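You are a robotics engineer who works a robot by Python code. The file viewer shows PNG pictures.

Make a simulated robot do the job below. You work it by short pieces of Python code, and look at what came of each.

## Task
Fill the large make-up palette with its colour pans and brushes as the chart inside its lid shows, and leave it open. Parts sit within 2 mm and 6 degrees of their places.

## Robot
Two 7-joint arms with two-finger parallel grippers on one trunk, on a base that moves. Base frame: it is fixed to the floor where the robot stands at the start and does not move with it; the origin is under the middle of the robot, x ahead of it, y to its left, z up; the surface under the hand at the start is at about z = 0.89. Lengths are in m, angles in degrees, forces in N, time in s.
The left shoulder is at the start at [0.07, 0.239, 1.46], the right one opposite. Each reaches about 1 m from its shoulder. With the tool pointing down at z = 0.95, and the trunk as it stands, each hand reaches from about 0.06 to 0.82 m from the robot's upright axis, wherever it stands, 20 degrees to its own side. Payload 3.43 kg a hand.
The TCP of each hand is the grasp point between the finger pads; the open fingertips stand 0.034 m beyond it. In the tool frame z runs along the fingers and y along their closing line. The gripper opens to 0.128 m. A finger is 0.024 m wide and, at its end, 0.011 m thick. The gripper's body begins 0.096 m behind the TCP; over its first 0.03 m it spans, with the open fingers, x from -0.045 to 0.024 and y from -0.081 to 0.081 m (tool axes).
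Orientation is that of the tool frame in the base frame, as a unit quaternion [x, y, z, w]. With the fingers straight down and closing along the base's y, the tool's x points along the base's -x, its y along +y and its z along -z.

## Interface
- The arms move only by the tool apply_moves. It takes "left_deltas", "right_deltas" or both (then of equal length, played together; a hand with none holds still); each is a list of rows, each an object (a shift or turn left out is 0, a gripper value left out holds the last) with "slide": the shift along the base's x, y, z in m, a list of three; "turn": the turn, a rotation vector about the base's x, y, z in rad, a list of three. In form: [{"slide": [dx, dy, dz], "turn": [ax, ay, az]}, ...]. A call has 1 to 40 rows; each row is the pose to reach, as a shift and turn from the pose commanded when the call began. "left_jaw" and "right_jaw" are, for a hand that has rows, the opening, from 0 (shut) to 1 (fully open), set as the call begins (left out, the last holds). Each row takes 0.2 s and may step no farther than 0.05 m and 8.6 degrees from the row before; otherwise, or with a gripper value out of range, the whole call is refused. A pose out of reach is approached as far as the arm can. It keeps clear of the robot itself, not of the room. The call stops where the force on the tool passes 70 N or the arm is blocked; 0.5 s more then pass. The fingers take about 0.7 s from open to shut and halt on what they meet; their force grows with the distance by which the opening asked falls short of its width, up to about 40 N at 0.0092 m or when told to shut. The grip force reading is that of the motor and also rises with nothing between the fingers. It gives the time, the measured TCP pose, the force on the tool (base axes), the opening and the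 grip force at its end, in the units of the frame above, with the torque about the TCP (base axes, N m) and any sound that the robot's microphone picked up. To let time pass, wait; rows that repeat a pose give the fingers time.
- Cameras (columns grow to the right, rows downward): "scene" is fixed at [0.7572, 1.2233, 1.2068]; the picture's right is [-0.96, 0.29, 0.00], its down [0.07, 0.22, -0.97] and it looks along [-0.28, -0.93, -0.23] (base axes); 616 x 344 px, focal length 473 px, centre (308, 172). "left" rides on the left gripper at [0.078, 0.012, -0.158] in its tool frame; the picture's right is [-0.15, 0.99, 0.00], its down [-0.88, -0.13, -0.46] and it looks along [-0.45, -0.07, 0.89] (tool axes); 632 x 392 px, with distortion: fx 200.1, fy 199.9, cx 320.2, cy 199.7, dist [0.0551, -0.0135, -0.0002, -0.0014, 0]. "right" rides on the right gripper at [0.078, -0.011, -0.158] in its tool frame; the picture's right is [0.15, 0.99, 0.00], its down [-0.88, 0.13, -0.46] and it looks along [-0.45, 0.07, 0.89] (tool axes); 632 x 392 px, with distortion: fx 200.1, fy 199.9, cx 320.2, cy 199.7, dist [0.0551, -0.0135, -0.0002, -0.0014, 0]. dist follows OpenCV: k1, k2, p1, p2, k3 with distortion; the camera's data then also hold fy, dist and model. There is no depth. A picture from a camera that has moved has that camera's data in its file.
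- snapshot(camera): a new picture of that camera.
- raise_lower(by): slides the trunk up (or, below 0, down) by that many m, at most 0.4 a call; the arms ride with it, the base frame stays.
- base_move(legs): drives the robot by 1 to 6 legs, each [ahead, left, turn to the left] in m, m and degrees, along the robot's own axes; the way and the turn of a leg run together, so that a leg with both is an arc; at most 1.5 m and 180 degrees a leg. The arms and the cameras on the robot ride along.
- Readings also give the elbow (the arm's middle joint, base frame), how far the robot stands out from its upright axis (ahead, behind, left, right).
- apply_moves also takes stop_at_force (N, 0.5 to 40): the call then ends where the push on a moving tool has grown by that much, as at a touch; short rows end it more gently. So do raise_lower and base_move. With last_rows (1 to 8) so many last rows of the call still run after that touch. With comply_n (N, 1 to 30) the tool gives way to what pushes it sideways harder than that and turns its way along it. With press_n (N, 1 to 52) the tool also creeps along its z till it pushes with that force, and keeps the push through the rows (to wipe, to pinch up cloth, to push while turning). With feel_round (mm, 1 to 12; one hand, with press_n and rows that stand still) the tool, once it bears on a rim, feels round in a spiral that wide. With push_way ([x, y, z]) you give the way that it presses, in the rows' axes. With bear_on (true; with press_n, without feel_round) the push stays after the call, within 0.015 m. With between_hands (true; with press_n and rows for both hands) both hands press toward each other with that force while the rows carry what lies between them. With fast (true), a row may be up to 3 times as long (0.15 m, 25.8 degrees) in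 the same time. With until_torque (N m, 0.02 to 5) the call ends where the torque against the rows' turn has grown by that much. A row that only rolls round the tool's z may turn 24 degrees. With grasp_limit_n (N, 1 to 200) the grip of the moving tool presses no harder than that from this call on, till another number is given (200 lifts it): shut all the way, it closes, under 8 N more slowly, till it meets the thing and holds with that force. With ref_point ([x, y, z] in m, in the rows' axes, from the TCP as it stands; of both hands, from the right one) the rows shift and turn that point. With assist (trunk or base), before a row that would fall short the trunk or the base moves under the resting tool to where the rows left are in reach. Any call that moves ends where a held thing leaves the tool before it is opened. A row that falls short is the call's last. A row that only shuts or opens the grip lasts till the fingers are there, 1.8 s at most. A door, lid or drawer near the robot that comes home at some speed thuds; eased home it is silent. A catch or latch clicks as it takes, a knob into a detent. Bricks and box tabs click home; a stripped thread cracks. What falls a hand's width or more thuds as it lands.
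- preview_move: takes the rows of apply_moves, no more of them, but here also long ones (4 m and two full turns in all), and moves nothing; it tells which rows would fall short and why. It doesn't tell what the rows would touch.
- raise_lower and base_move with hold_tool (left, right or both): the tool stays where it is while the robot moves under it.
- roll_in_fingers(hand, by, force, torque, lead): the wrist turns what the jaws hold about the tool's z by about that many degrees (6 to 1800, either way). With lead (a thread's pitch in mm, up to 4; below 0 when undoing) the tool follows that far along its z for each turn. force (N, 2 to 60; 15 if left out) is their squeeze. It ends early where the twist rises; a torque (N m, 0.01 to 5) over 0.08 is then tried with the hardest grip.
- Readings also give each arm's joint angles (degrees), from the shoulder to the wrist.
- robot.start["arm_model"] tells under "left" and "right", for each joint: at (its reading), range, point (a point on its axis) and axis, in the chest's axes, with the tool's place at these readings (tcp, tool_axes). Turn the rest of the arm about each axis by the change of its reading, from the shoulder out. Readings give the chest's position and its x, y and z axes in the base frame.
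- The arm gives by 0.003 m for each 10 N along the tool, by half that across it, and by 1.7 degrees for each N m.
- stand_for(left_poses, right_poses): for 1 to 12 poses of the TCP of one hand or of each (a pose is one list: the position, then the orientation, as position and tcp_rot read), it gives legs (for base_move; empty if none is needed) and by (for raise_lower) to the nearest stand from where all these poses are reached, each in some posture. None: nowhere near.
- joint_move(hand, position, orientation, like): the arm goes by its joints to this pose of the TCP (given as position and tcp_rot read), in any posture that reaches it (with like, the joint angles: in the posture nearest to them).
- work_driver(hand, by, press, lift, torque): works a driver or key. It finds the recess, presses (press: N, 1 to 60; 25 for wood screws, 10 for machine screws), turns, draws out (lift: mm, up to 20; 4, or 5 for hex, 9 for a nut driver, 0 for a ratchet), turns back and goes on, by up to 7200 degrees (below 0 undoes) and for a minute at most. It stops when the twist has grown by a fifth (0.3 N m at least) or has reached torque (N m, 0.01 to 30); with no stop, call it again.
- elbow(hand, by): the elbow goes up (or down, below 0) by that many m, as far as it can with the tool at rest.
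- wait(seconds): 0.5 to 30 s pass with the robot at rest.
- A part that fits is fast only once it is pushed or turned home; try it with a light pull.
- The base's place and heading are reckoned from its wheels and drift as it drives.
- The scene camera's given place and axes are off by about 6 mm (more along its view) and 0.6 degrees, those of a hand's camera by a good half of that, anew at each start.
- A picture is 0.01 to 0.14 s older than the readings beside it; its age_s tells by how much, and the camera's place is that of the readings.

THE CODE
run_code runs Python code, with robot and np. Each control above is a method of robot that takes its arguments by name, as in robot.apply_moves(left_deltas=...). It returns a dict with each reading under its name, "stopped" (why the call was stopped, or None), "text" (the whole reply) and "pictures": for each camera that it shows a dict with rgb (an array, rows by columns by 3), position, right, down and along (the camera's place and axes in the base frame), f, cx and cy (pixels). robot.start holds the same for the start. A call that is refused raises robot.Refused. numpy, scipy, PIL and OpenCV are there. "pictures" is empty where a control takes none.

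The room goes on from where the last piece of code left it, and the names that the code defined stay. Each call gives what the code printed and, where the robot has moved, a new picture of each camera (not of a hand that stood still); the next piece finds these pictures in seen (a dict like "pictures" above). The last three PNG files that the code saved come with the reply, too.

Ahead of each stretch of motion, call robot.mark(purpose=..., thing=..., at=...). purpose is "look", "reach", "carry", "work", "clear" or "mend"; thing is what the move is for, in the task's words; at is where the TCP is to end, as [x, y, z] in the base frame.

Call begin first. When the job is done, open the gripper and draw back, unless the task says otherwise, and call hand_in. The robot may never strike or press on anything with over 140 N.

Request:
begin()

```text
The code runs in /workdir/runs/start0.
time: 0.0
left_position: [0.5302, 0.2942, 1.0666]
left_tcp_rot: [0.0, 1.0, 0.0, 0.0]
left_force: [-0.6, 0.4, -0.4]
left_wrist_torque: [0.01, -0.01, -0.01]
left_finger_gap: 0.1279
left_finger_force: 0.0
left_joint angles: [50.4, 50.4, -61.1, 112.6, 66.3, -95.8, 54.7]
left_elbow: [0.3104, 0.5505, 1.2836]
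right_position: [0.6653, -0.2838, 1.0252]
right_tcp_rot: [0.0, 1.0, 0.0, 0.0]
right_force: [0.6, 0.0, -0.8]
right_wrist_torque: [0.03, 0.01, -0.02]
right_finger_gap: 0.128
right_finger_force: 0.0
right_joint angles: [36.9, 13.5, -12.1, 82.1, 20.0, -115.6, 10.9]
right_elbow: [0.3478, -0.3329, 1.1451]
trunk travel left (down, up): [-0.94, 0.0]
robot x, y, heading: [-0.0005, -0.0066, -0.0]
stands out: [0.714, 0.299, 0.635, 0.401]
chest position: [0.0059, 0.0001, 1.4597]
chest axes: [[1.0, 0.0, -0.004], [0.0, 1.0, -0.0006], [0.004, 0.0006, 1.0]]
at 0 s; pictures: scene, right, left
```

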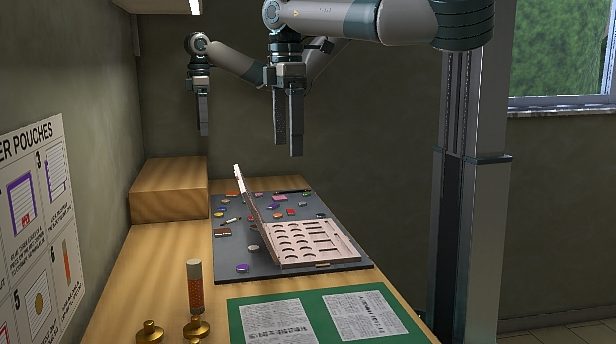

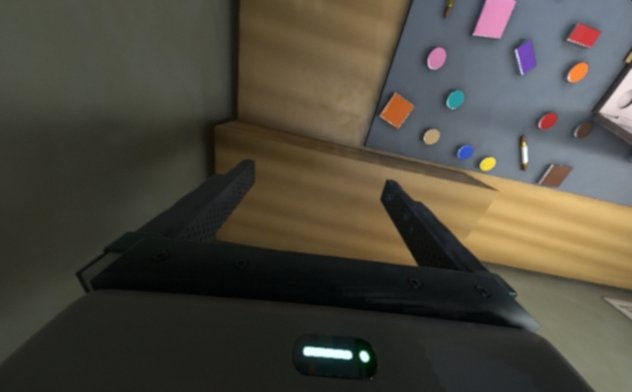

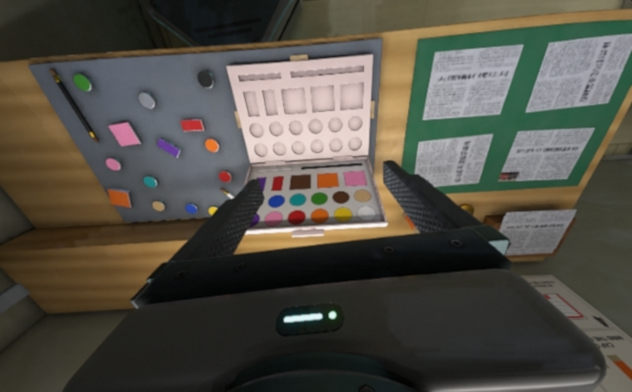

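```python
import numpy as np, cv2
from PIL import Image
print(robot.start.keys())
P=robot.start['pictures']
for k,v in P.items():
    print(k,{a:(b if a!='rgb' else b.shape) for a,b in v.items()})
def save(im,name,box=None,s=3):
    if box: im=im[box[1]:box[3],box[0]:box[2]]
    Image.fromarray(im).resize((im.shape[1]*s,im.shape[0]*s),Image.BICUBIC).save(name)
save(P['left']['rgb'],'a.png',(20,20,400,250),4)
save(P['right']['rgb'],'b.png',(350,0,632,220),5)
save(P['scene']['rgb'],'c.png',(190,150,400,300),7)
print(robot.start['arm_model'])
```

```text
dict_keys(['stopped', 'text', 'time', 'left_position', 'left_tcp_rot', 'left_force', 'left_wrist_torque', 'left_finger_gap', 'left_finger_force', 'left_joint angles', 'left_elbow', 'right_position', 'right_tcp_rot', 'right_force', 'right_wrist_torque', 'right_finger_gap', 'right_finger_force', 'right_joint angles', 'right_elbow', 'trunk travel left (down, up)', 'robot x, y, heading', 'stands out', 'chest position', 'chest axes', 'pictures', 'arm_model'])
scene {'position': array([0.7572, 1.2233, 1.2068]), 'right': array([-0.9582,  0.2862,  0.    ]), 'down': array([ 0.0671,  0.2246, -0.9721]), 'along': array([-0.2782, -0.9315, -0.2344]), 'f': 472.6, 'cx': 308.0, 'cy': 172.0, 'age_s': 0.12, 'rgb': (344, 616, 3)}
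right {'position': array([ 0.5869, -0.2949,  1.1837]), 'right': array([-0.1459,  0.9893, -0.0019]), 'down': array([0.8801, 0.1306, 0.4565]), 'along': array([ 0.4519,  0.065 , -0.8897]), 'f': 200.1, 'cx': 320.2, 'cy': 199.7, 'fy': 199.9, 'dist': array([ 0.0551, -0.0135, -0.0002, -0.0014,  0.    ]), 'model': 'radial', 'age_s': 0.03, 'rgb': (392, 632, 3)}
left {'position': array([0.4552, 0.307 , 1.2251]), 'right': array([ 0.1457,  0.9893, -0.0011]), 'down': array([ 0.8814, -0.1294,  0.4543]), 'along': array([ 0.4493, -0.0672, -0.8909]), 'f': 200.1, 'cx': 320.2, 'cy': 199.7, 'fy': 199.9, 'dist': array([ 0.0551, -0.0135, -0.0002, -0.0014,  0.    ]), 'model': 'radial', 'age_s': 0.047, 'rgb': (392, 632, 3)}
{'left': {'at': [50.36, 50.37, -61.12, 112.6, 66.27, -95.79, 54.67], 'range': [[-66.0, 170.0], [-23.0, 147.0], [-147.0, 147.0], [2.0, 144.0], [-164.0, 164.0], [-115.0, 115.0], [-172.0, 172.0]], 'point': [[0.0642, 0.1624, 0.0007], [0.0642, 0.2385, 0.0008], [0.1275, 0.3375, -0.0512], [0.3023, 0.5504, -0.1743], [0.3894, 0.4792, -0.1759], [0.521, 0.2934, -0.1521], [0.5214, 0.2934, -0.2071]], 'axis': [[0.0, -1.0, -0.0006], [0.6349, -0.0005, 0.7726], [-0.4927, -0.7705, 0.4044], [-0.2685, -0.3075, -0.9129], [-0.5748, 0.8117, -0.1043], [-0.8157, -0.5784, -0.006], [-0.0069, -0.0007, 1.0]], 'slides': [False, False, False, False, False, False, False], 'tcp': [0.5226, 0.2935, -0.3881], 'tool_axes': [[-1.0, -0.0001, -0.0069], [-0.0001, 1.0, 0.0007], [0.0069, 0.0007, -1.0]]}, 'right': {'at': [36.94, 13.53, -12.11, 82.11, 20.04, -115.64, 10.86], 'range': [[-66.0, 170.0], [-23.0, 147.0], [-147.0, 147.0], [2.0, 144.0], [-164.0, 164.0], [-115.0, 115.0], [-172.0, 172.0]], 'point': [[0.0642, -0.1642, 0.0005], [0.0642, -0.2404, 0.0005], [0.1397, -0.2704, -0.0991], [0.3422, -0.3337, -0.3135], [0.4525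, -0.3239, -0.2936], [0.6544, -0.2851, -0.1929], [0.6548, -0.2851, -0.2479]], 'axis': [[0.0, -1.0, -0.0006], [-0.7969, 0.0004, -0.6041], [0.5874, -0.2334, -0.7749], [0.0289, -0.9508, 0.3084], [0.8818, 0.1696, 0.4401], [0.1885, -0.9821, 0.0007], [0.0082, 0.0008, -1.0]], 'slides': [False, False, False, False, False, False, False], 'tcp': [0.6563, -0.2849, -0.4289], 'tool_axes': [[-1.0, -0.0001, -0.0082], [-0.0001, 1.0, 0.0008], [0.0082, 0.0008, -1.0]]}}
at 0 s; pictures: a.png, b.png, c.png
```

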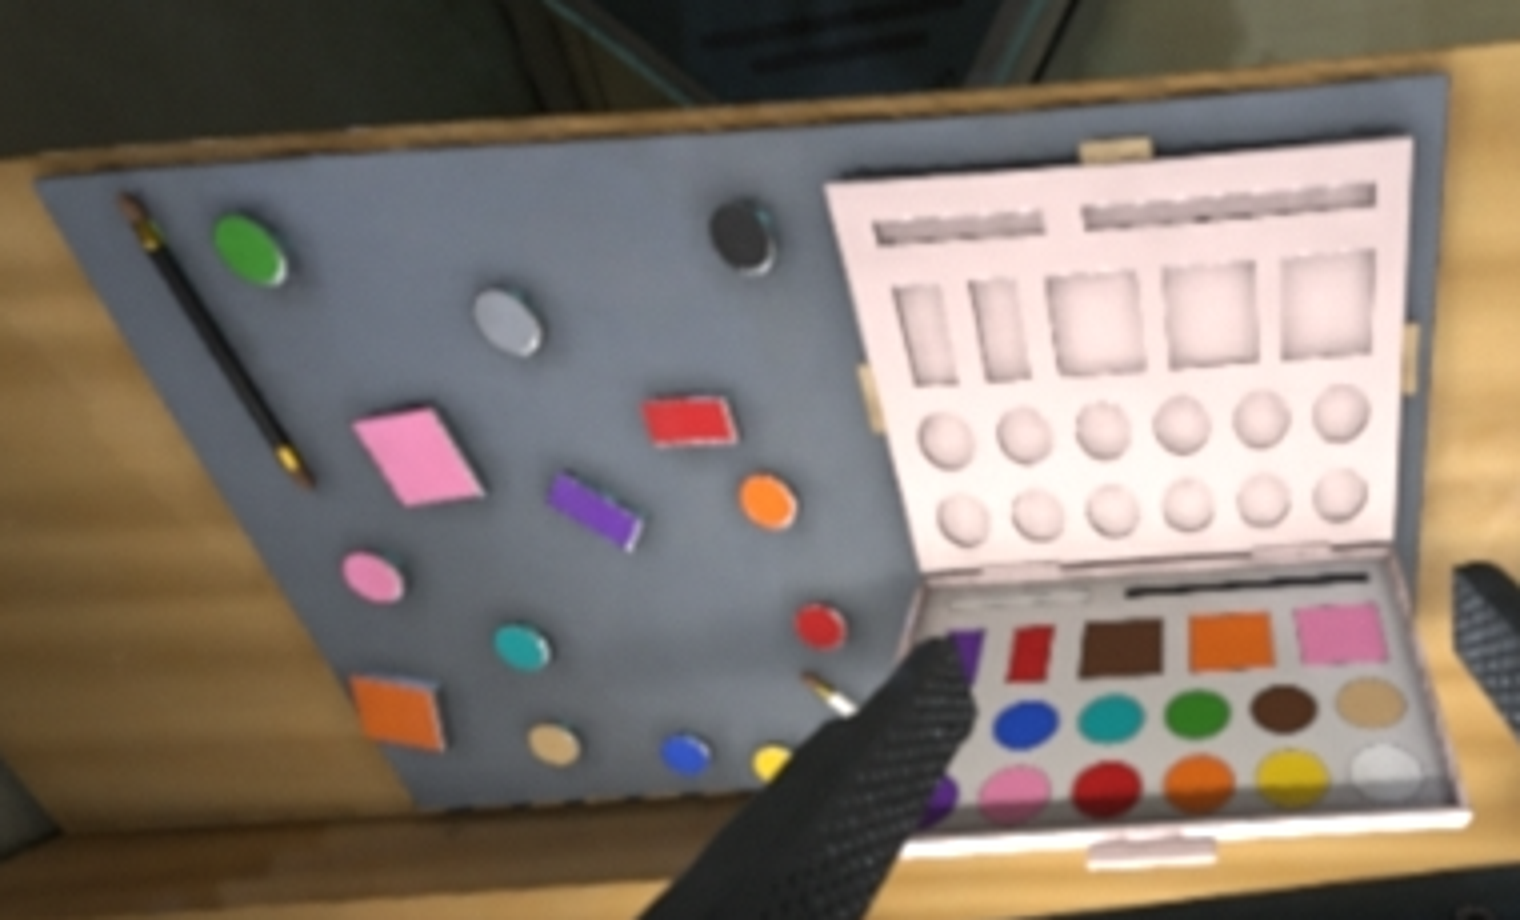

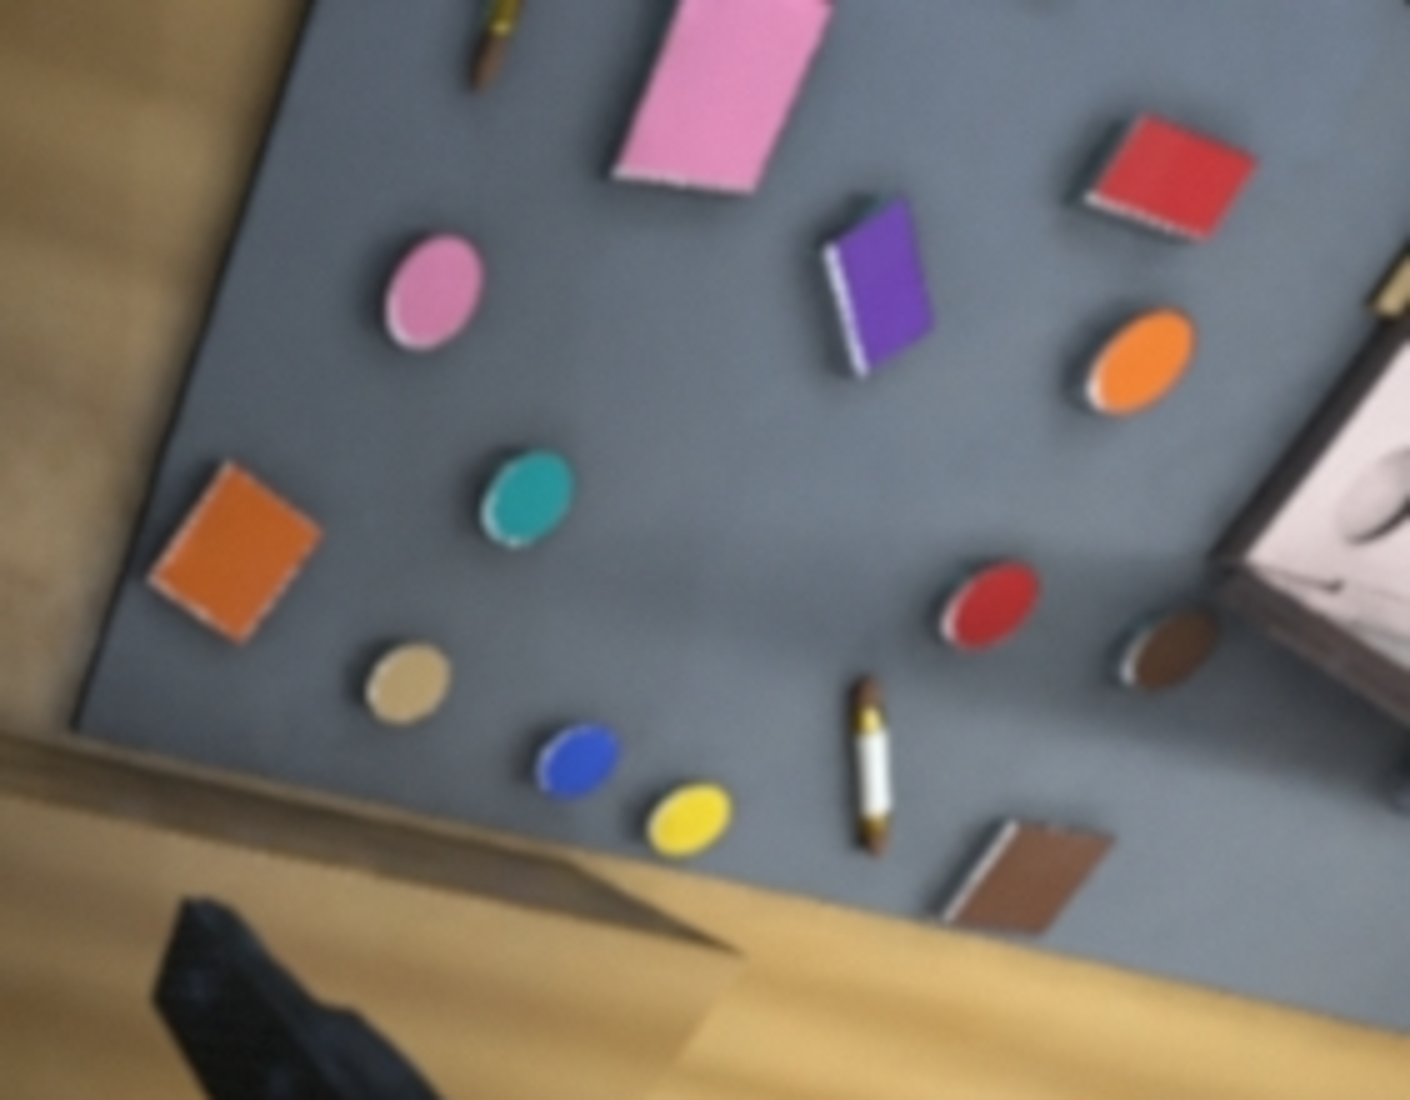

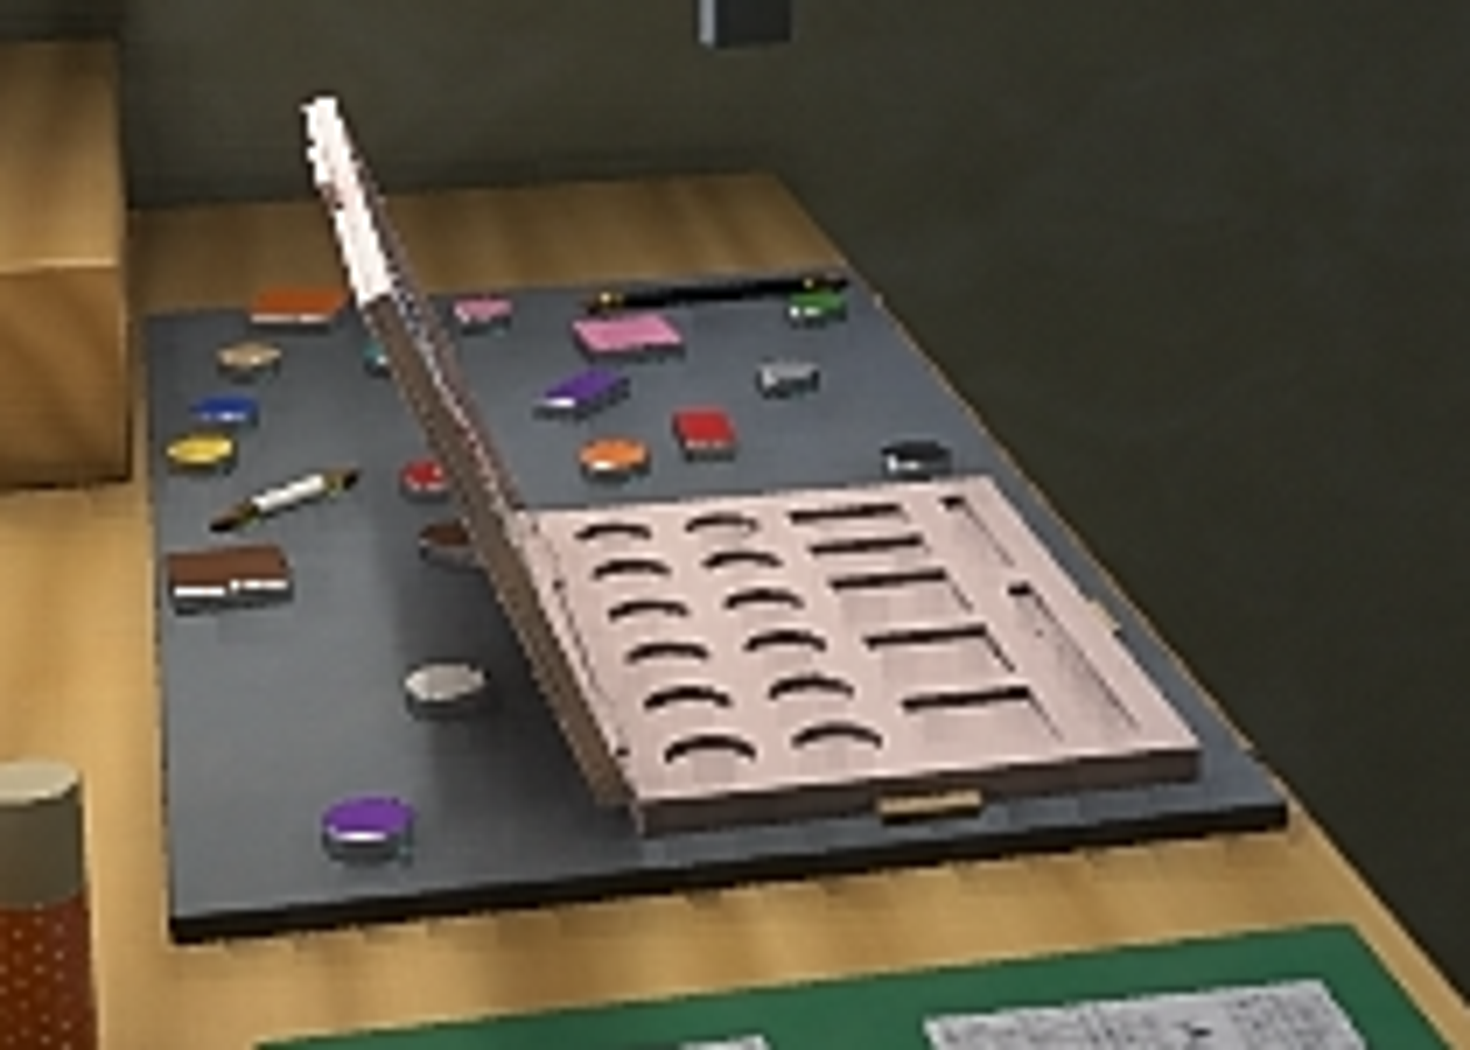

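```python
from scipy.spatial.transform import Rotation as Rot
from scipy.optimize import least_squares
np.set_printoptions(precision=4,suppress=True,linewidth=160)
def KD(c):
    K=np.array([[c['f'],0,c['cx']],[0,c.get('fy',c['f']),c['cy']],[0,0,1.]])
    return K,np.array(c.get('dist',np.zeros(5)),float)
def camR(c):
    M=np.array([c['right'],c['down'],c['along']],float).T
    u,s,vt=np.linalg.svd(M); return u@vt
def ray(c,uv):
    K,D=KD(c)
    p=cv2.undistortPointsIter(np.array(uv,float).reshape(-1,1,2),K,D,None,None,(3,50,1e-9)).reshape(-1,2)
    d=np.c_[p,np.ones(len(p))]@camR(c).T
    return d/np.linalg.norm(d,axis=1)[:,None]
def proj(c,X):
    K,D=KD(c)
    Xc=(np.array(X,float).reshape(-1,3)-c['position'])@camR(c)
    x=Xc[:,0]/Xc[:,2];y=Xc[:,1]/Xc[:,2];r2=x*x+y*y
    r2c=np.minimum(r2,4.5)
    k=1+D[0]*r2c+D[1]*r2c**2
    xd=x*k+2*D[2]*x*y+D[3]*(r2+2*x*x); yd=y*k+D[2]*(r2+2*y*y)+2*D[3]*x*y
    uv=np.c_[K[0,0]*xd+K[0,2],K[1,1]*yd+K[1,2]]
    uv[Xc[:,2]<=0]=-1e4
    return uv
def onz(c,uv,z):
    d=ray(c,uv); t=(z-c['position'][2])/d[:,2]
    return c['position']+d*t[:,None]
def tri(obs):
    A=np.zeros((3,3));b=np.zeros(3)
    for c,uv in obs:
        d=ray(c,uv)[0];M=np.eye(3)-np.outer(d,d);A+=M;b+=M@c['position']
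    X=np.linalg.solve(A,b)
    return X,[np.round(proj(c,X)[0]-uv,1) for c,uv in obs]
L0,R0,S0=P['left'],P['right'],P['scene']
l=lambda x,y:(20+(x+.5)/4-.5,20+(y+.5)/4-.5)
r=lambda x,y:(350+(x+.5)/5-.5,(y+.5)/5-.5)
s=lambda x,y:(190+(x+.5)/7-.5,150+(y+.5)/7-.5)
T={'pinkR':[(L0,l(372,577)),(R0,r(437,290)),(S0,s(483,308))],
'orangeR':[(L0,l(767,501)),(R0,r(1143,361)),(S0,s(613,453))],
'tan':[(L0,l(553,744)),(R0,r(410,683)),(S0,s(248,354))],
'blue':[(L0,l(684,754)),(R0,r(581,761)),(S0,s(225,407))],
'redQ':[(L0,l(688,421)),(R0,r(1173,175)),(S0,s(704,425))],
'green':[(L0,l(248,249)),(S0,s(817,300))],
'black':[(L0,l(740,234)),(S0,s(916,452))],
'c_near_right':[(L0,l(826,185)),(S0,s(990,478))],
'c_near_left':[(L0,l(1412,138)),(S0,s(1198,748))],
'c_far_left':[(L0,l(1394,545)),(S0,s(640,800))],
'c_far_right':[(L0,l(922,572)),(S0,s(520,514)),(R0,r(1245,562))],
'lid_left':[(L0,l(1468,820)),(S0,s(370,300))],
'mat_nl':[(L0,l(1447,72)),(S0,s(1287,803))],
'mat_nr':[(L0,l(36,180)),(S0,s(850,268))],
'mat_fr':[(L0,l(415,808)),(S0,s(147,315)),(R0,r(78,727))],
'brownQ':[(S0,s(228,565)),(R0,r(1030,877))],
}
for k,v in T.items(): print(k,*tri(v))
```

```text
pinkR [ 0.5145 -0.1289  0.8121] [array([-1. , -3.1]), array([0.6, 0.4]), array([-2. , -0.3])]
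orangeR [0.5048 0.083  0.8151] [array([ 0.3, -2.7]), array([-0.4,  0.3]), array([-1.8, -0.7])]
tan [ 0.6199 -0.0904  0.8122] [array([-0.2, -2. ]), array([ 1.1, -1.2]), array([-2.3, -0.5])]
blue [ 0.637  -0.0207  0.8133] [array([ 0.3, -1.7]), array([ 1. , -1.5]), array([-2.3, -0.7])]
redQ [0.464  0.0608 0.8147] [array([-0.4, -3.3]), array([-0.9,  1.3]), array([-1.6, -0.5])]
green [ 0.3763 -0.0885  0.8151] [array([-0.7, -3.6]), array([-1.8, -0.3])]
black [0.3973 0.1154 0.8139] [array([-0.2, -3. ]), array([-1.7, -0.1])]
c_near_right [0.3848 0.1593 0.8168] [array([-0.2, -3.9]), array([-2.2,  0. ])]
c_near_left [0.4048 0.4019 0.8167] [array([ 0.8, -3. ]), array([-1.9,  0.3])]
c_far_left [0.5691 0.3895 0.8185] [array([ 0.7, -3. ]), array([-3. , -0.6])]
c_far_right [0.5509 0.1484 0.819 ] [array([ 0.8, -1.6]), array([-1.1, -1. ]), array([-1.2,  0.1])]
lid_left [0.6367 0.3826 0.9678] [array([ 0.4, -3. ]), array([-2.2, -1.3])]
mat_nl [0.3841 0.4192 0.8043] [array([ 0.9, -3.1]), array([-1.9,  0.4])]
mat_nr [ 0.3381 -0.1683  0.8051] [array([-1. , -4.3]), array([-2. , -0.2])]
mat_fr [ 0.6522 -0.1993  0.8021] [array([-0.3, -2.4]), array([-2.5, -0.8]), array([ 1. , -1.2])]
brownQ [0.6547 0.1613 0.8135] [array([-1.8,  0. ]), array([ 1.6, -2. ])]
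at 0 s; pictures: none, as the robot has not moved
```

```python
def ortho(c,x0,x1,y0,y1,z,res=0.0005):
    # picture as the robot sees it: up = +x, left = +y
    xs=np.arange(x1,x0,-res); ys=np.arange(y1,y0,-res)
    X,Y=np.meshgrid(xs,ys,indexing='ij')
    uv=proj(c,np.c_[X.ravel(),Y.ravel(),np.full(X.size,z)]).astype(np.float32)
    return cv2.remap(c['rgb'],uv[:,0].reshape(X.shape),uv[:,1].reshape(X.shape),cv2.INTER_CUBIC)
Image.fromarray(ortho(L0,0.32,0.72,-0.22,0.44,0.813)).save('a.png')
Image.fromarray(ortho(S0,0.32,0.72,-0.22,0.44,0.813)).save('b.png')
save(S0['rgb'],'c.png',(225,215,370,285),10)
for n,uv in dict(white=s(446,681),purple=s(368,815),brown=s(455,537),redR=s(432,472),yellow=s(200,449)).items(): print(n,onz(S0,uv,0.813))
print(onz(R0,r(1172,650),0.813),onz(R0,r(993,604),0.813))
cur=np.array(robot.start['left_position'])
for tgt in [(0.59,-0.17,0.843),(0.66,0.02,0.843),(0.42,-0.14,0.843),(0.55,0.37,0.85)]:
    print(tgt,robot.preview_move(left_deltas=[{'slide':list(np.array(tgt)-cur)}])['text'])
```

```text
white [[0.5984 0.2813 0.813 ]]
purple [[0.6363 0.3702 0.813 ]]
brown [[0.5727 0.1559 0.813 ]]
redR [[0.5683 0.0858 0.813 ]]
yellow [[0.6464 0.0352 0.813 ]]
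[[0.5781 0.154  0.813 ]] [[0.5728 0.0861 0.813 ]]
(0.59, -0.17, 0.843) left hand would fall short: row 1 (row 1: the arm would meet the robot's body; short by 0.012 m and 0.0 degrees; the last pose is in reach with the trunk moved by -0.15 m; with assist the robot looks for a place from which the rows are in reach)
(0.66, 0.02, 0.843) every row is in reach
(0.42, -0.14, 0.843) every row is in reach
(0.55, 0.37, 0.85) every row is in reach
at 0 s; pictures: scene, a.png, b.png, c.png
```

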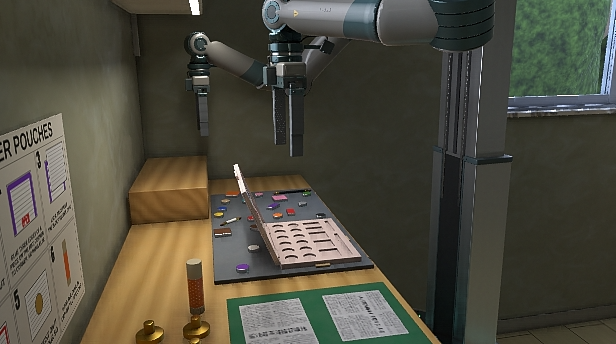

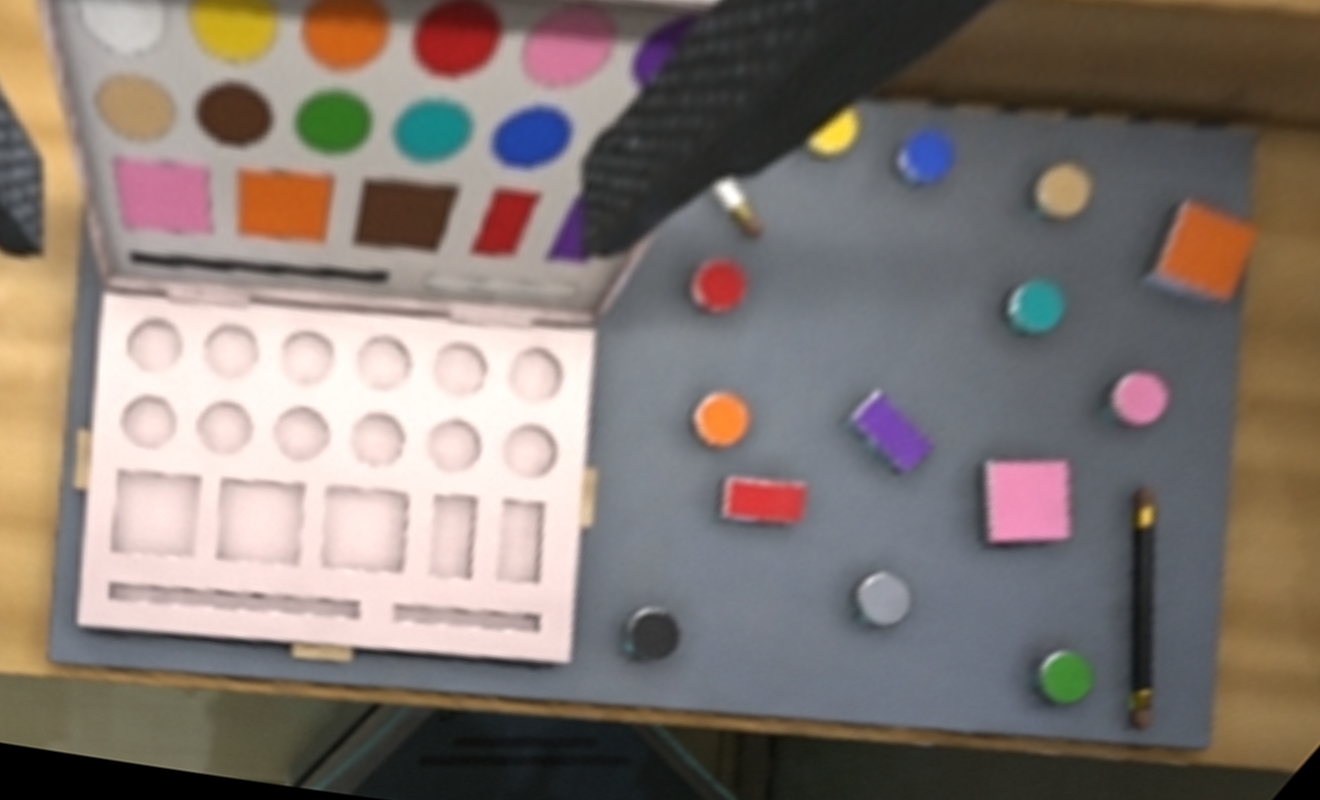

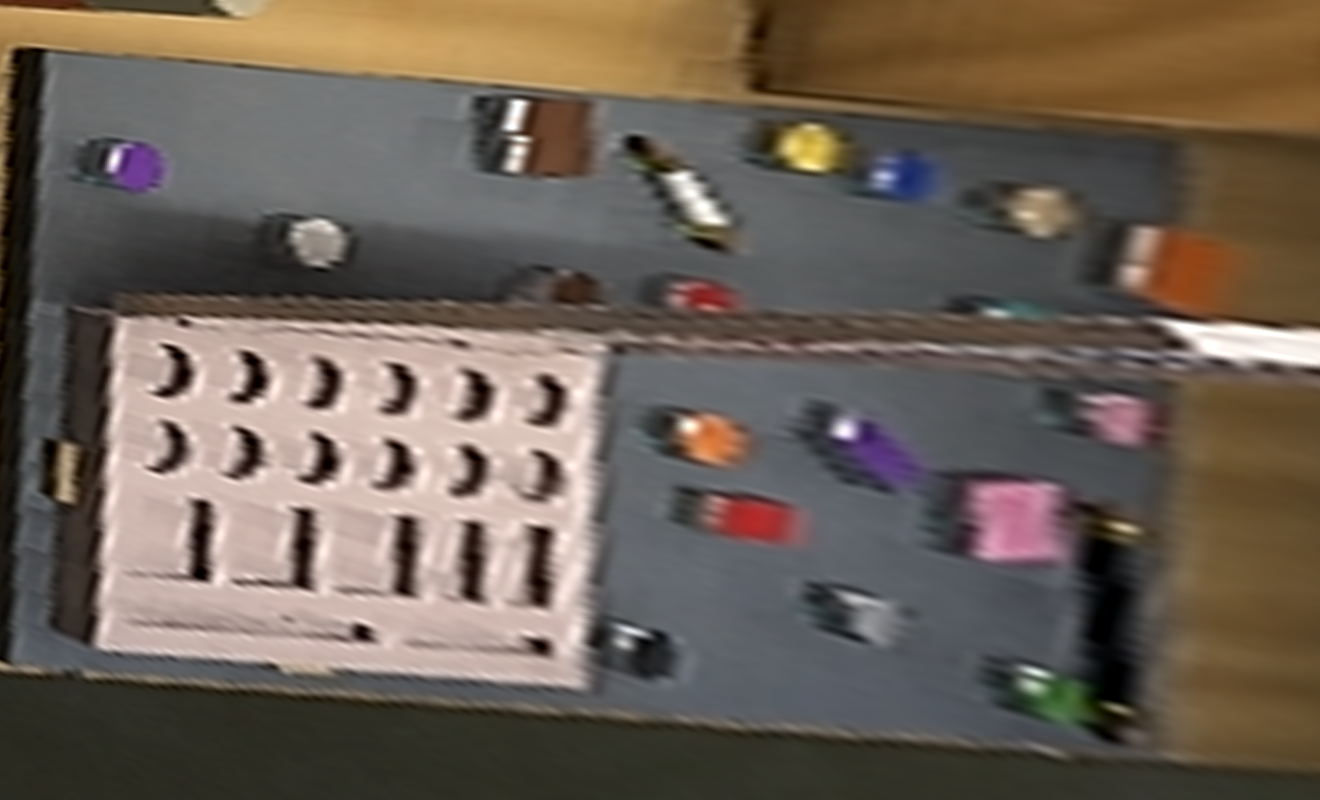

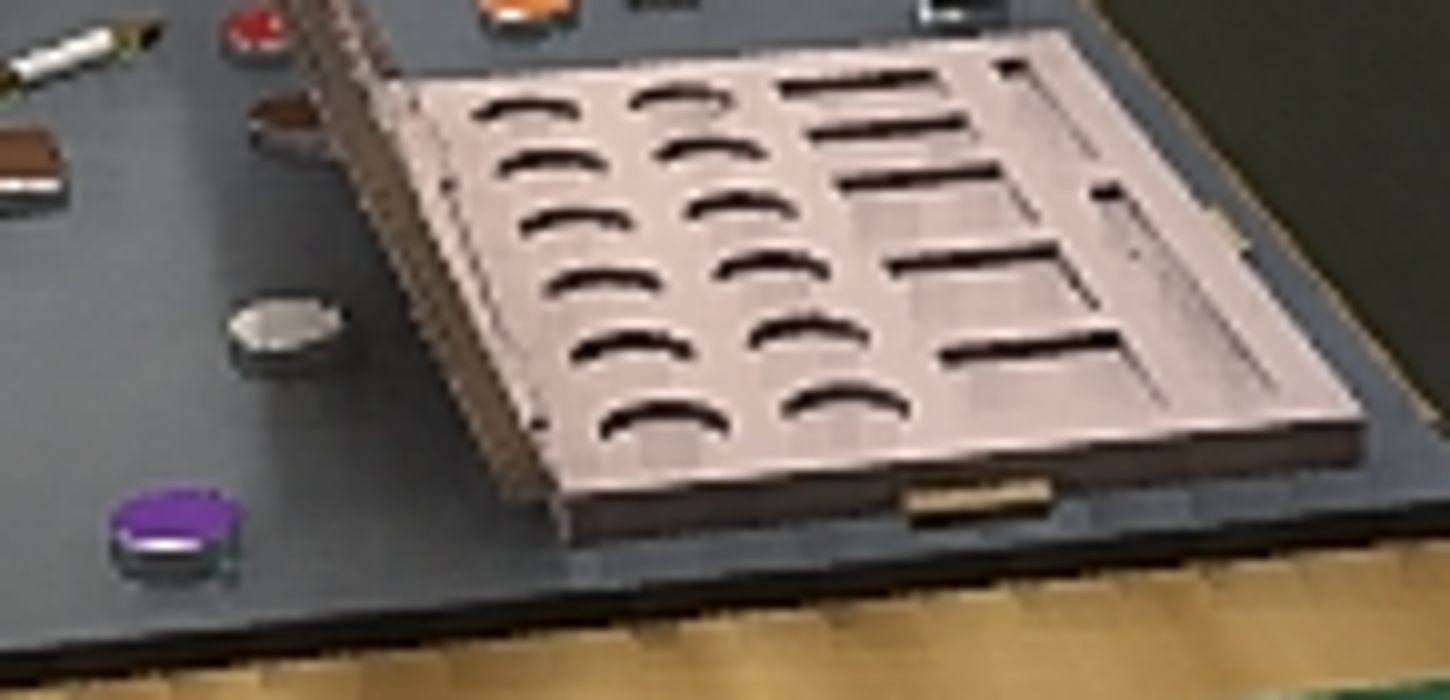

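```python
save(S0['rgb'],'a.png',(170,10,350,170),7)
g=(255*(L0['rgb']/255.)**0.5).astype(np.uint8)
save(g,'b.png',(120,130,540,330),3)
g=(255*(R0['rgb']/255.)**0.5).astype(np.uint8)
save(g,'c.png',(60,130,560,330),3)
```

```text
at 0 s; pictures: a.png, b.png, c.png
```

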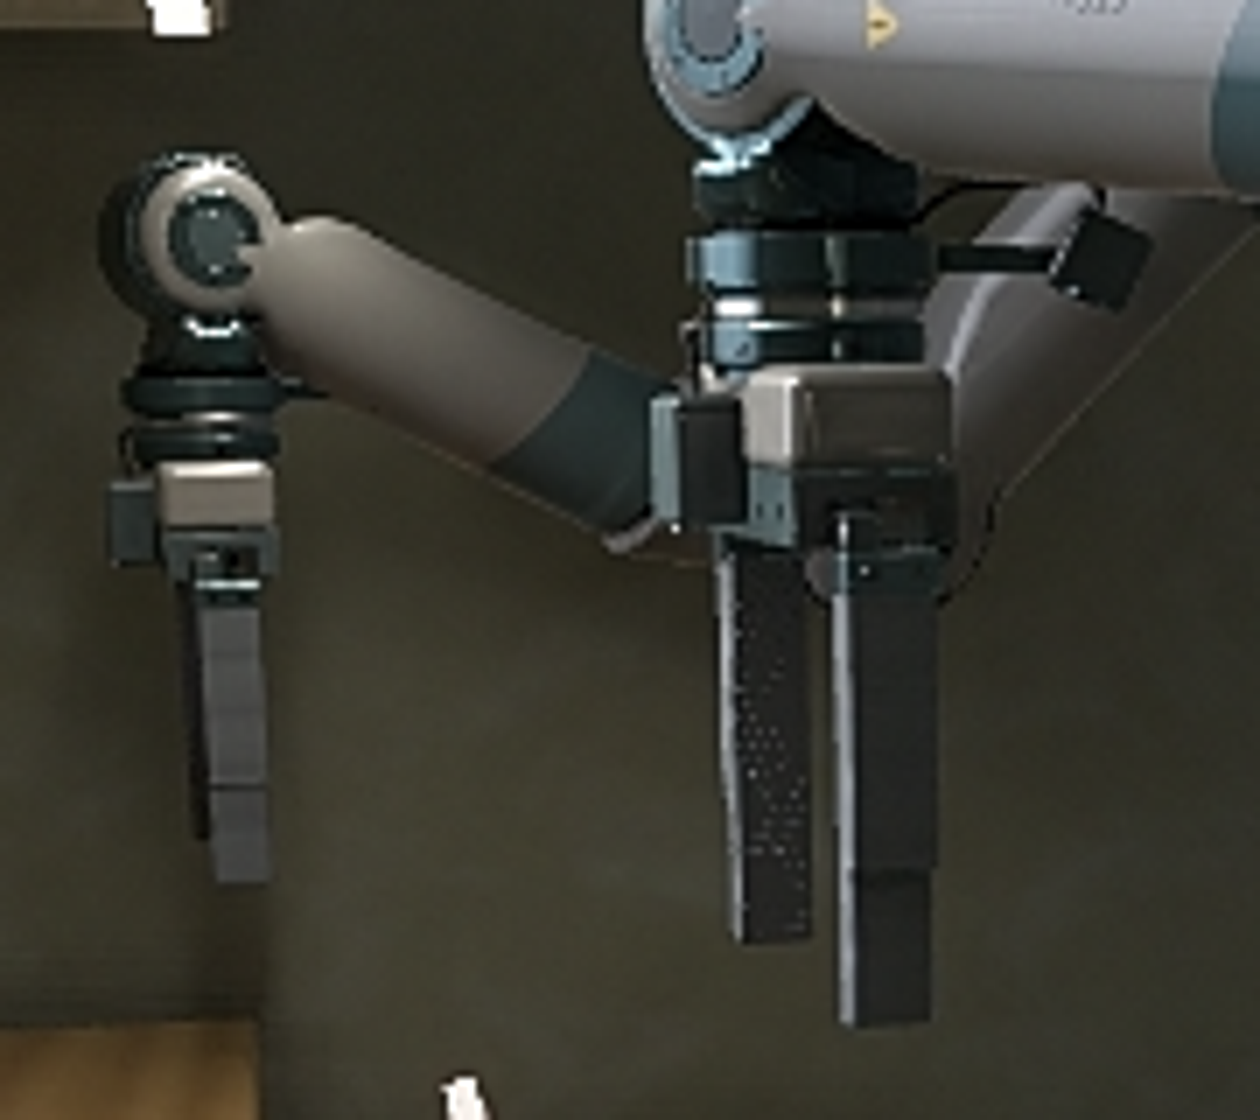

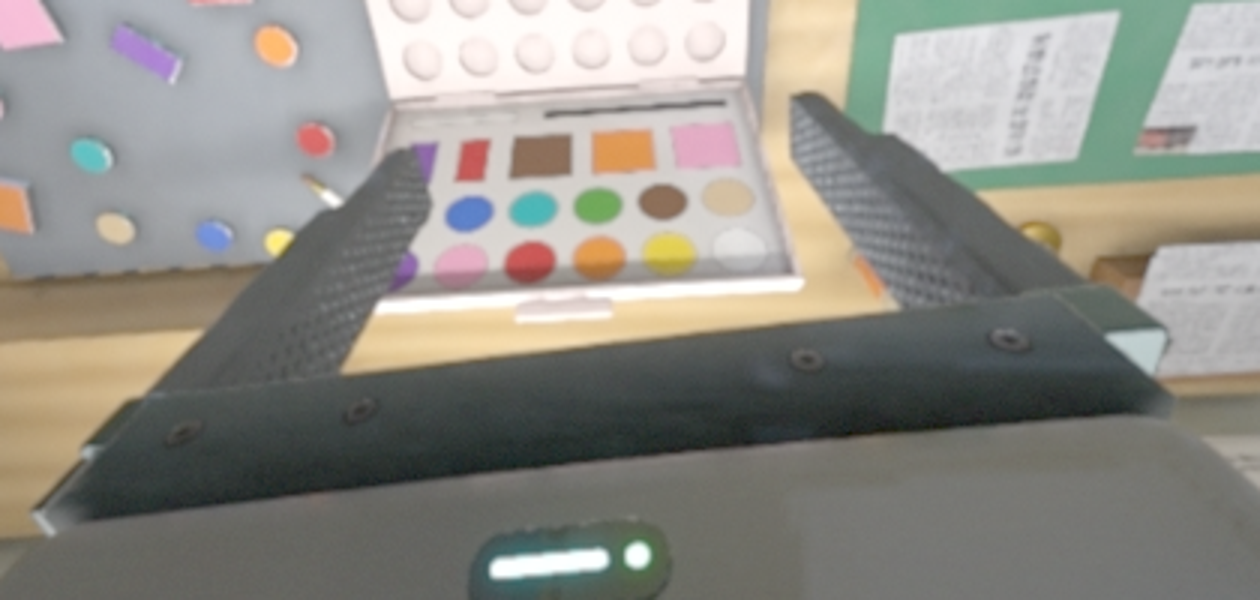

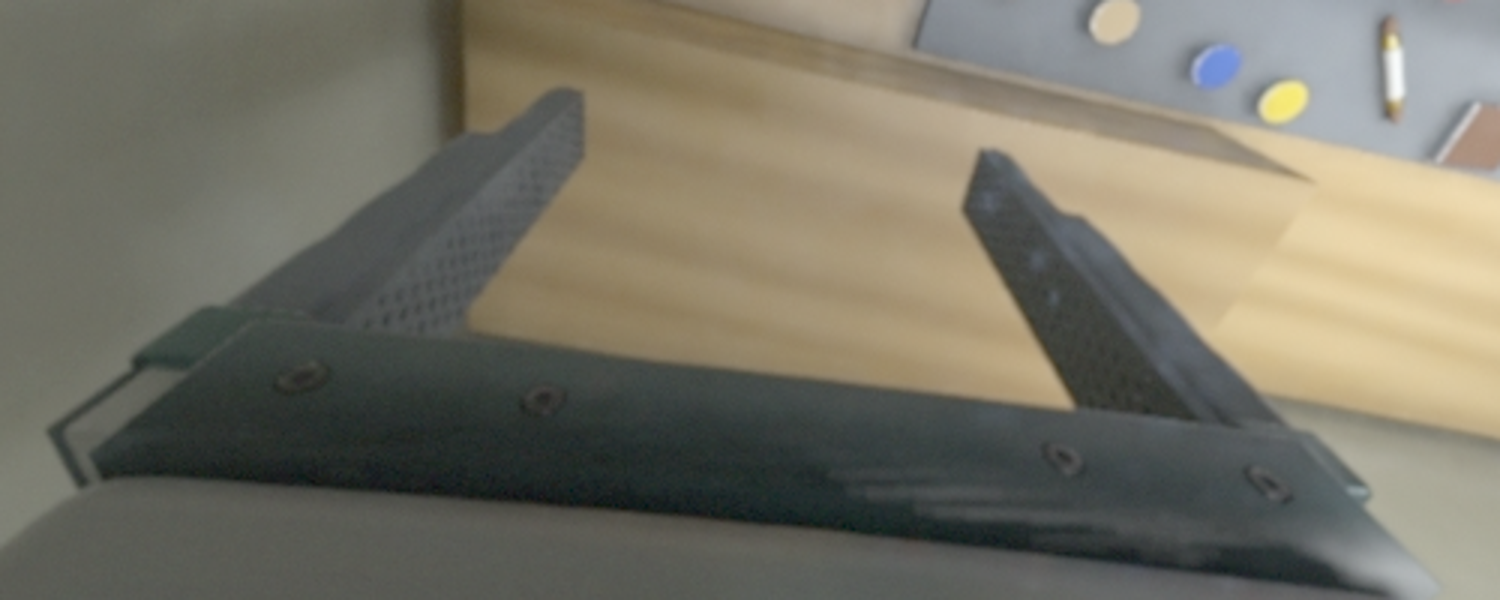

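```python
from scipy.spatial.transform import Slerp
RD=Rot.from_quat([0,1,0,0])
def ori(yaw=0,tilt=0,roll=0):
    # yaw about base z; tilt>0: fingers point back toward the tool's +x (camera side), about the closing line
    return Rot.from_euler('z',yaw,degrees=True)*Rot.from_euler('x',roll,degrees=True)*Rot.from_euler('y',tilt,degrees=True)*RD
st=robot.start
cmd={h:[np.array(st[h+'_position'],float),Rot.from_quat(st[h+'_tcp_rot'])] for h in('left','right')}
last=st
def meas(h='left',r=None):
    r=r or last
    return np.array(r[h+'_position'],float),Rot.from_quat(r[h+'_tcp_rot'])
def path(h,wps,v=0.035,w=7.0,n=None,blend=0.02,hold=0):
    p0,R0_=cmd[h]
    ps=[p0]+[np.array(a,float) for a,b in wps]; Rs=[R0_]
    for a,b in wps: Rs.append(b if b is not None else Rs[-1])
    d=[max(np.linalg.norm(ps[i+1]-ps[i])/v,np.degrees((Rs[i+1]*Rs[i].inv()).magnitude())/w,1e-4) for i in range(len(wps))]
    t=np.r_[0,np.cumsum(d)]; T_=t[-1]
    sl=Slerp(t,Rot.concatenate(Rs)); ps=np.array(ps)
    if n is None: n=int(np.ceil(T_+(1.0 if T_>0.6 else 0)))
    u=np.arange(1,n+1)/n
    a=min(0.5,1.0/n) if n>1 else 0
    def ease(x):
        if a==0: return x
        vm=1/(1-a)
        return np.where(x<a,vm*x*x/(2*a),np.where(x>1-a,1-vm*(1-x)**2/(2*a),vm*(x-a/2)))
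    tt=np.clip(ease(u)*T_,0,T_); tt[-1]=T_
    rows=[]
    for x in tt:
        p=np.array([np.interp(x,t,ps[:,k]) for k in range(3)])
        rows.append({'slide':[float(z) for z in p-p0],'turn':[float(z) for z in (sl(x)*R0_.inv()).as_rotvec()]})
    return rows+[rows[-1]]*hold
views=[]
def keep(r,name,h='left',pic=None):
    c=dict(pic if pic is not None else r['pictures'][h]); c['tp'],c['tR']=meas(h,r); c['name']=name; c['gap']=r[h+'_finger_gap']; c['hand']=h
    views.append(c); return c
def show(r,h='left'):
    p,R=meas(h,r); e=(R*cmd[h][1].inv()).as_rotvec(degrees=True)
    print(h,'t',r['time'],'pos',p,'err mm',np.round((p-cmd[h][0])*1e3,1),'rot err',np.round(e,2),'F',r[h+'_force'],'gap',r[h+'_finger_gap'],'gf',r[h+'_finger_force'],'stopped',r['stopped'])
def play(rows,h='left',gap=None,**kw):
    global last
    a={h+'_deltas':rows}
    if gap is not None: a[h+'_jaw']=float(np.clip(gap/0.128,0,1))
    r=robot.apply_moves(**a,**kw); last=r
    if r['stopped']: cmd[h]=list(meas(h,r))
    else: cmd[h]=[cmd[h][0]+np.array(rows[-1].get('slide',[0,0,0])),Rot.from_rotvec(rows[-1].get('turn',[0,0,0]))*cmd[h][1]]
    show(r,h); return r
def go(wps,h='left',gap=None,v=0.035,w=7.0,hold=0,n=None,**kw):
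    return play(path(h,wps,v,w,n=n,hold=hold),h,gap,**kw)
keep(st,'start')
print(st['left_tcp_rot'],st['left_position'])
robot.mark(purpose='reach',thing='orange round colour pan',at=[0.508,0.08,0.842])
rl=path('left',[((0.505,0.20,0.965),ori(-4))],n=7)
rr=path('right',[((0.55,-0.43,1.04),None)],n=7)
r=robot.apply_moves(left_deltas=rl,right_deltas=rr,left_jaw=0.7); last=r
cmd['left']=[np.array((0.505,0.20,0.965)),ori(-4)]; cmd['right'][0]=np.array((0.55,-0.43,1.04))
print(r['text']); show(r)
V1=keep(r,'v1'); 
c=robot.snapshot(camera='left'); print(c.keys())
V1=keep(r,'v1s',pic=c['pictures']['left'])
for c in views: print(c['name'],c['tR'].inv().apply(c['position']-c['tp']),(c['tR'].inv()*Rot.from_matrix(camR(c))).as_rotvec(degrees=True),c['age_s'])
save(V1['rgb'],'a.png',(130,0,530,270),4)
```

```text
[0.0, 1.0, 0.0, 0.0] [0.5302, 0.2942, 1.0666]
time: 1.1
left_position: [0.5286, 0.2923, 1.0464]
left_tcp_rot: [0.003, 1.0, -0.006, -0.003]
left_force: [0.0, 1.1, -0.8]
left_wrist_torque: [-0.18, 0.01, -0.01]
left_finger_gap: 0.09
left_finger_force: 0.1
left_joint angles: [49.7, 47.6, -62.7, 113.8, 64.0, -96.6, 57.5]
left_elbow: [0.3142, 0.54, 1.2716]
right_position: [0.6481, -0.2866, 1.0333]
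right_tcp_rot: [-0.012, 1.0, 0.002, 0.004]
right_force: [0.7, -1.1, -0.9]
right_wrist_torque: [0.17, 0.11, 0.0]
right_finger_gap: 0.128
right_finger_force: 0.1
right_joint angles: [33.9, 20.5, -14.4, 89.0, 29.4, -115.6, 14.5]
right_elbow: [0.3277, -0.3794, 1.1404]
left joints allow a turn about the tool's z of: [230.0, -130.0]
right joints allow a turn about the tool's z of: [150.0, -210.0]
the right forearm leant on something, up to 130 N
trunk travel left (down, up): [-0.94, 0.0]
robot x, y, heading: [0.0037, 0.001, 0.6]
stands out: [0.693, 0.299, 0.642, 0.436]
chest position: [0.0166, 0.0276, 1.4586]
chest axes: [[0.9999, 0.0102, -0.0097], [-0.0104, 0.9998, -0.0191], [0.0095, 0.0192, 0.9998]]
hardest press of base, trunk or arm so far: 125 N
stops so far: 1
stopped in row 4 (right hand): the arm was blocked (forearm on something outside); the commanded pose is now the measured one
left t 1.1 pos [0.5286 0.2923 1.0464] err mm [23.6 92.3 81.4] rot err [-0.68  0.37  3.66] F [0.0, 1.1, -0.8] gap 0.09 gf 0.1 stopped stopped in row 4 (right hand): the arm was blocked (forearm on something outside); the commanded pose is now the measured one
Traceback (most recent call last):
  File "code5", line 58, in <module>
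    V1=keep(r,'v1');
  File "code5", line 35, in keep
    c=dict(pic if pic is not None else r['pictures'][h]); c['tp'],c['tR']=meas(h,r); c['name']=name; c['gap']=r[h+'_finger_gap']; c['hand']=h
                                       ~~~~~~~~~~~~~^^^
KeyError: 'left'
at 1 s; hardest press of base, trunk or arm so far: 125 N; pictures: scene, right, left
```

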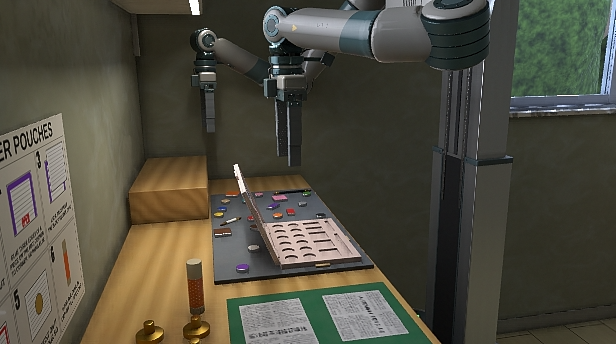

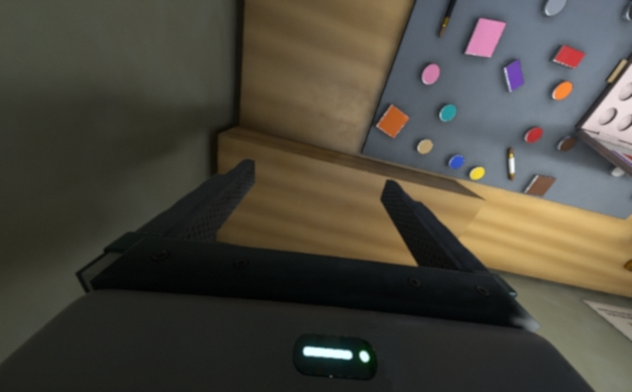

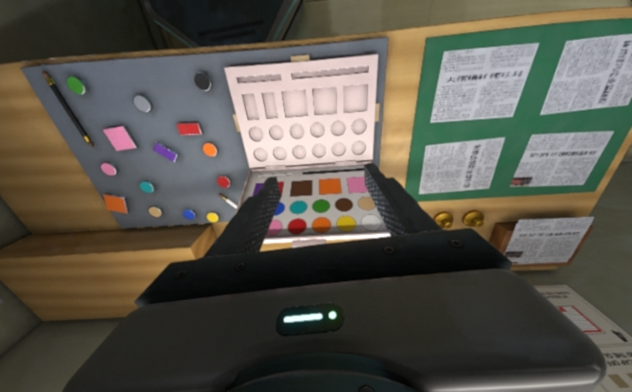

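```python
for h in('left','right'): cmd[h]=list(meas(h,r))
print(onz(R0,[(240,10),(238,110)],0.797), onz(R0,[(214,125),(217,170)],0.89))
print(onz(S0,[(143,178),(305,175)],0.797))
pv=robot.preview_move(right_deltas=[{'slide':[0.017,0.03,-0.015]}]); print(pv)
AM=st['arm_model']
def fk(h,q,chest=None):
    m=AM[h]; R=Rot.identity(); t=np.zeros(3); pts=[]
    for i in range(7):
        p=np.array(m['point'][i]); a=np.array(m['axis'][i]); a=a/np.linalg.norm(a)
        pts.append(R.apply(p)+t)
        Ri=Rot.from_rotvec(a*np.radians(q[i]-m['at'][i]))
        t=t+R.apply(p-Ri.apply(p)); R=R*Ri
    tcp=R.apply(m['tcp'])+t; Rt=R*Rot.from_matrix(np.array(m['tool_axes']).T)
    pts=np.array(pts+[tcp])
    if chest is not None:
        C=Rot.from_matrix(np.array(chest['chest axes']).T); pts=C.apply(pts)+chest['chest position']; Rt=C*Rt
    return pts,Rt
print(fk('right',r['right_joint angles'],r)[0]); print(fk('right',st['right_joint angles'],st)[0])
s1=robot.snapshot(camera='scene'); print(s1['text'])
save(s1['pictures']['scene']['rgb'],'a.png',(120,0,520,200),4)
print({k:v for k,v in seen['right'].items() if k!='rgb'})
```

```text
[[ 0.5    -0.4233  0.797 ]
 [ 0.6306 -0.4336  0.797 ]] [[ 0.6441 -0.4329  0.89  ]
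 [ 0.709  -0.4351  0.89  ]]
[[ 0.8522 -0.4849  0.797 ]
 [ 0.2944 -0.364   0.797 ]]
{'stopped': None, 'text': 'every row is in reach', 'every row is in reach': '', 'pictures': {}}
[[ 0.0825 -0.1359  1.4616]
 [ 0.0833 -0.2121  1.4631]
 [ 0.1504 -0.2582  1.3636]
 [ 0.3346 -0.3577  1.1465]
 [ 0.4439 -0.3433  1.1689]
 [ 0.6412 -0.2875  1.2708]
 [ 0.6419 -0.2871  1.2158]
 [ 0.6442 -0.2858  1.0348]]
[[ 0.0701 -0.1641  1.46  ]
 [ 0.0701 -0.2403  1.4601]
 [ 0.1451 -0.2703  1.3601]
 [ 0.3467 -0.3336  1.1448]
 [ 0.457  -0.3238  1.1642]
 [ 0.6594 -0.2849  1.2639]
 [ 0.6596 -0.285   1.2089]
 [ 0.6604 -0.2849  1.0279]]
taken
{'position': array([ 0.5711, -0.3005,  1.1908]), 'right': array([-0.1685,  0.9857,  0.0044]), 'down': array([0.8739, 0.1473, 0.4633]), 'along': array([ 0.456 ,  0.0819, -0.8862]), 'f': 200.1, 'cx': 320.2, 'cy': 199.7, 'fy': 199.9, 'dist': array([ 0.0551, -0.0135, -0.0002, -0.0014,  0.    ]), 'model': 'radial', 'age_s': 0.022}
at 1 s; hardest press of base, trunk or arm so far: 125 N; pictures: scene, a.png
```

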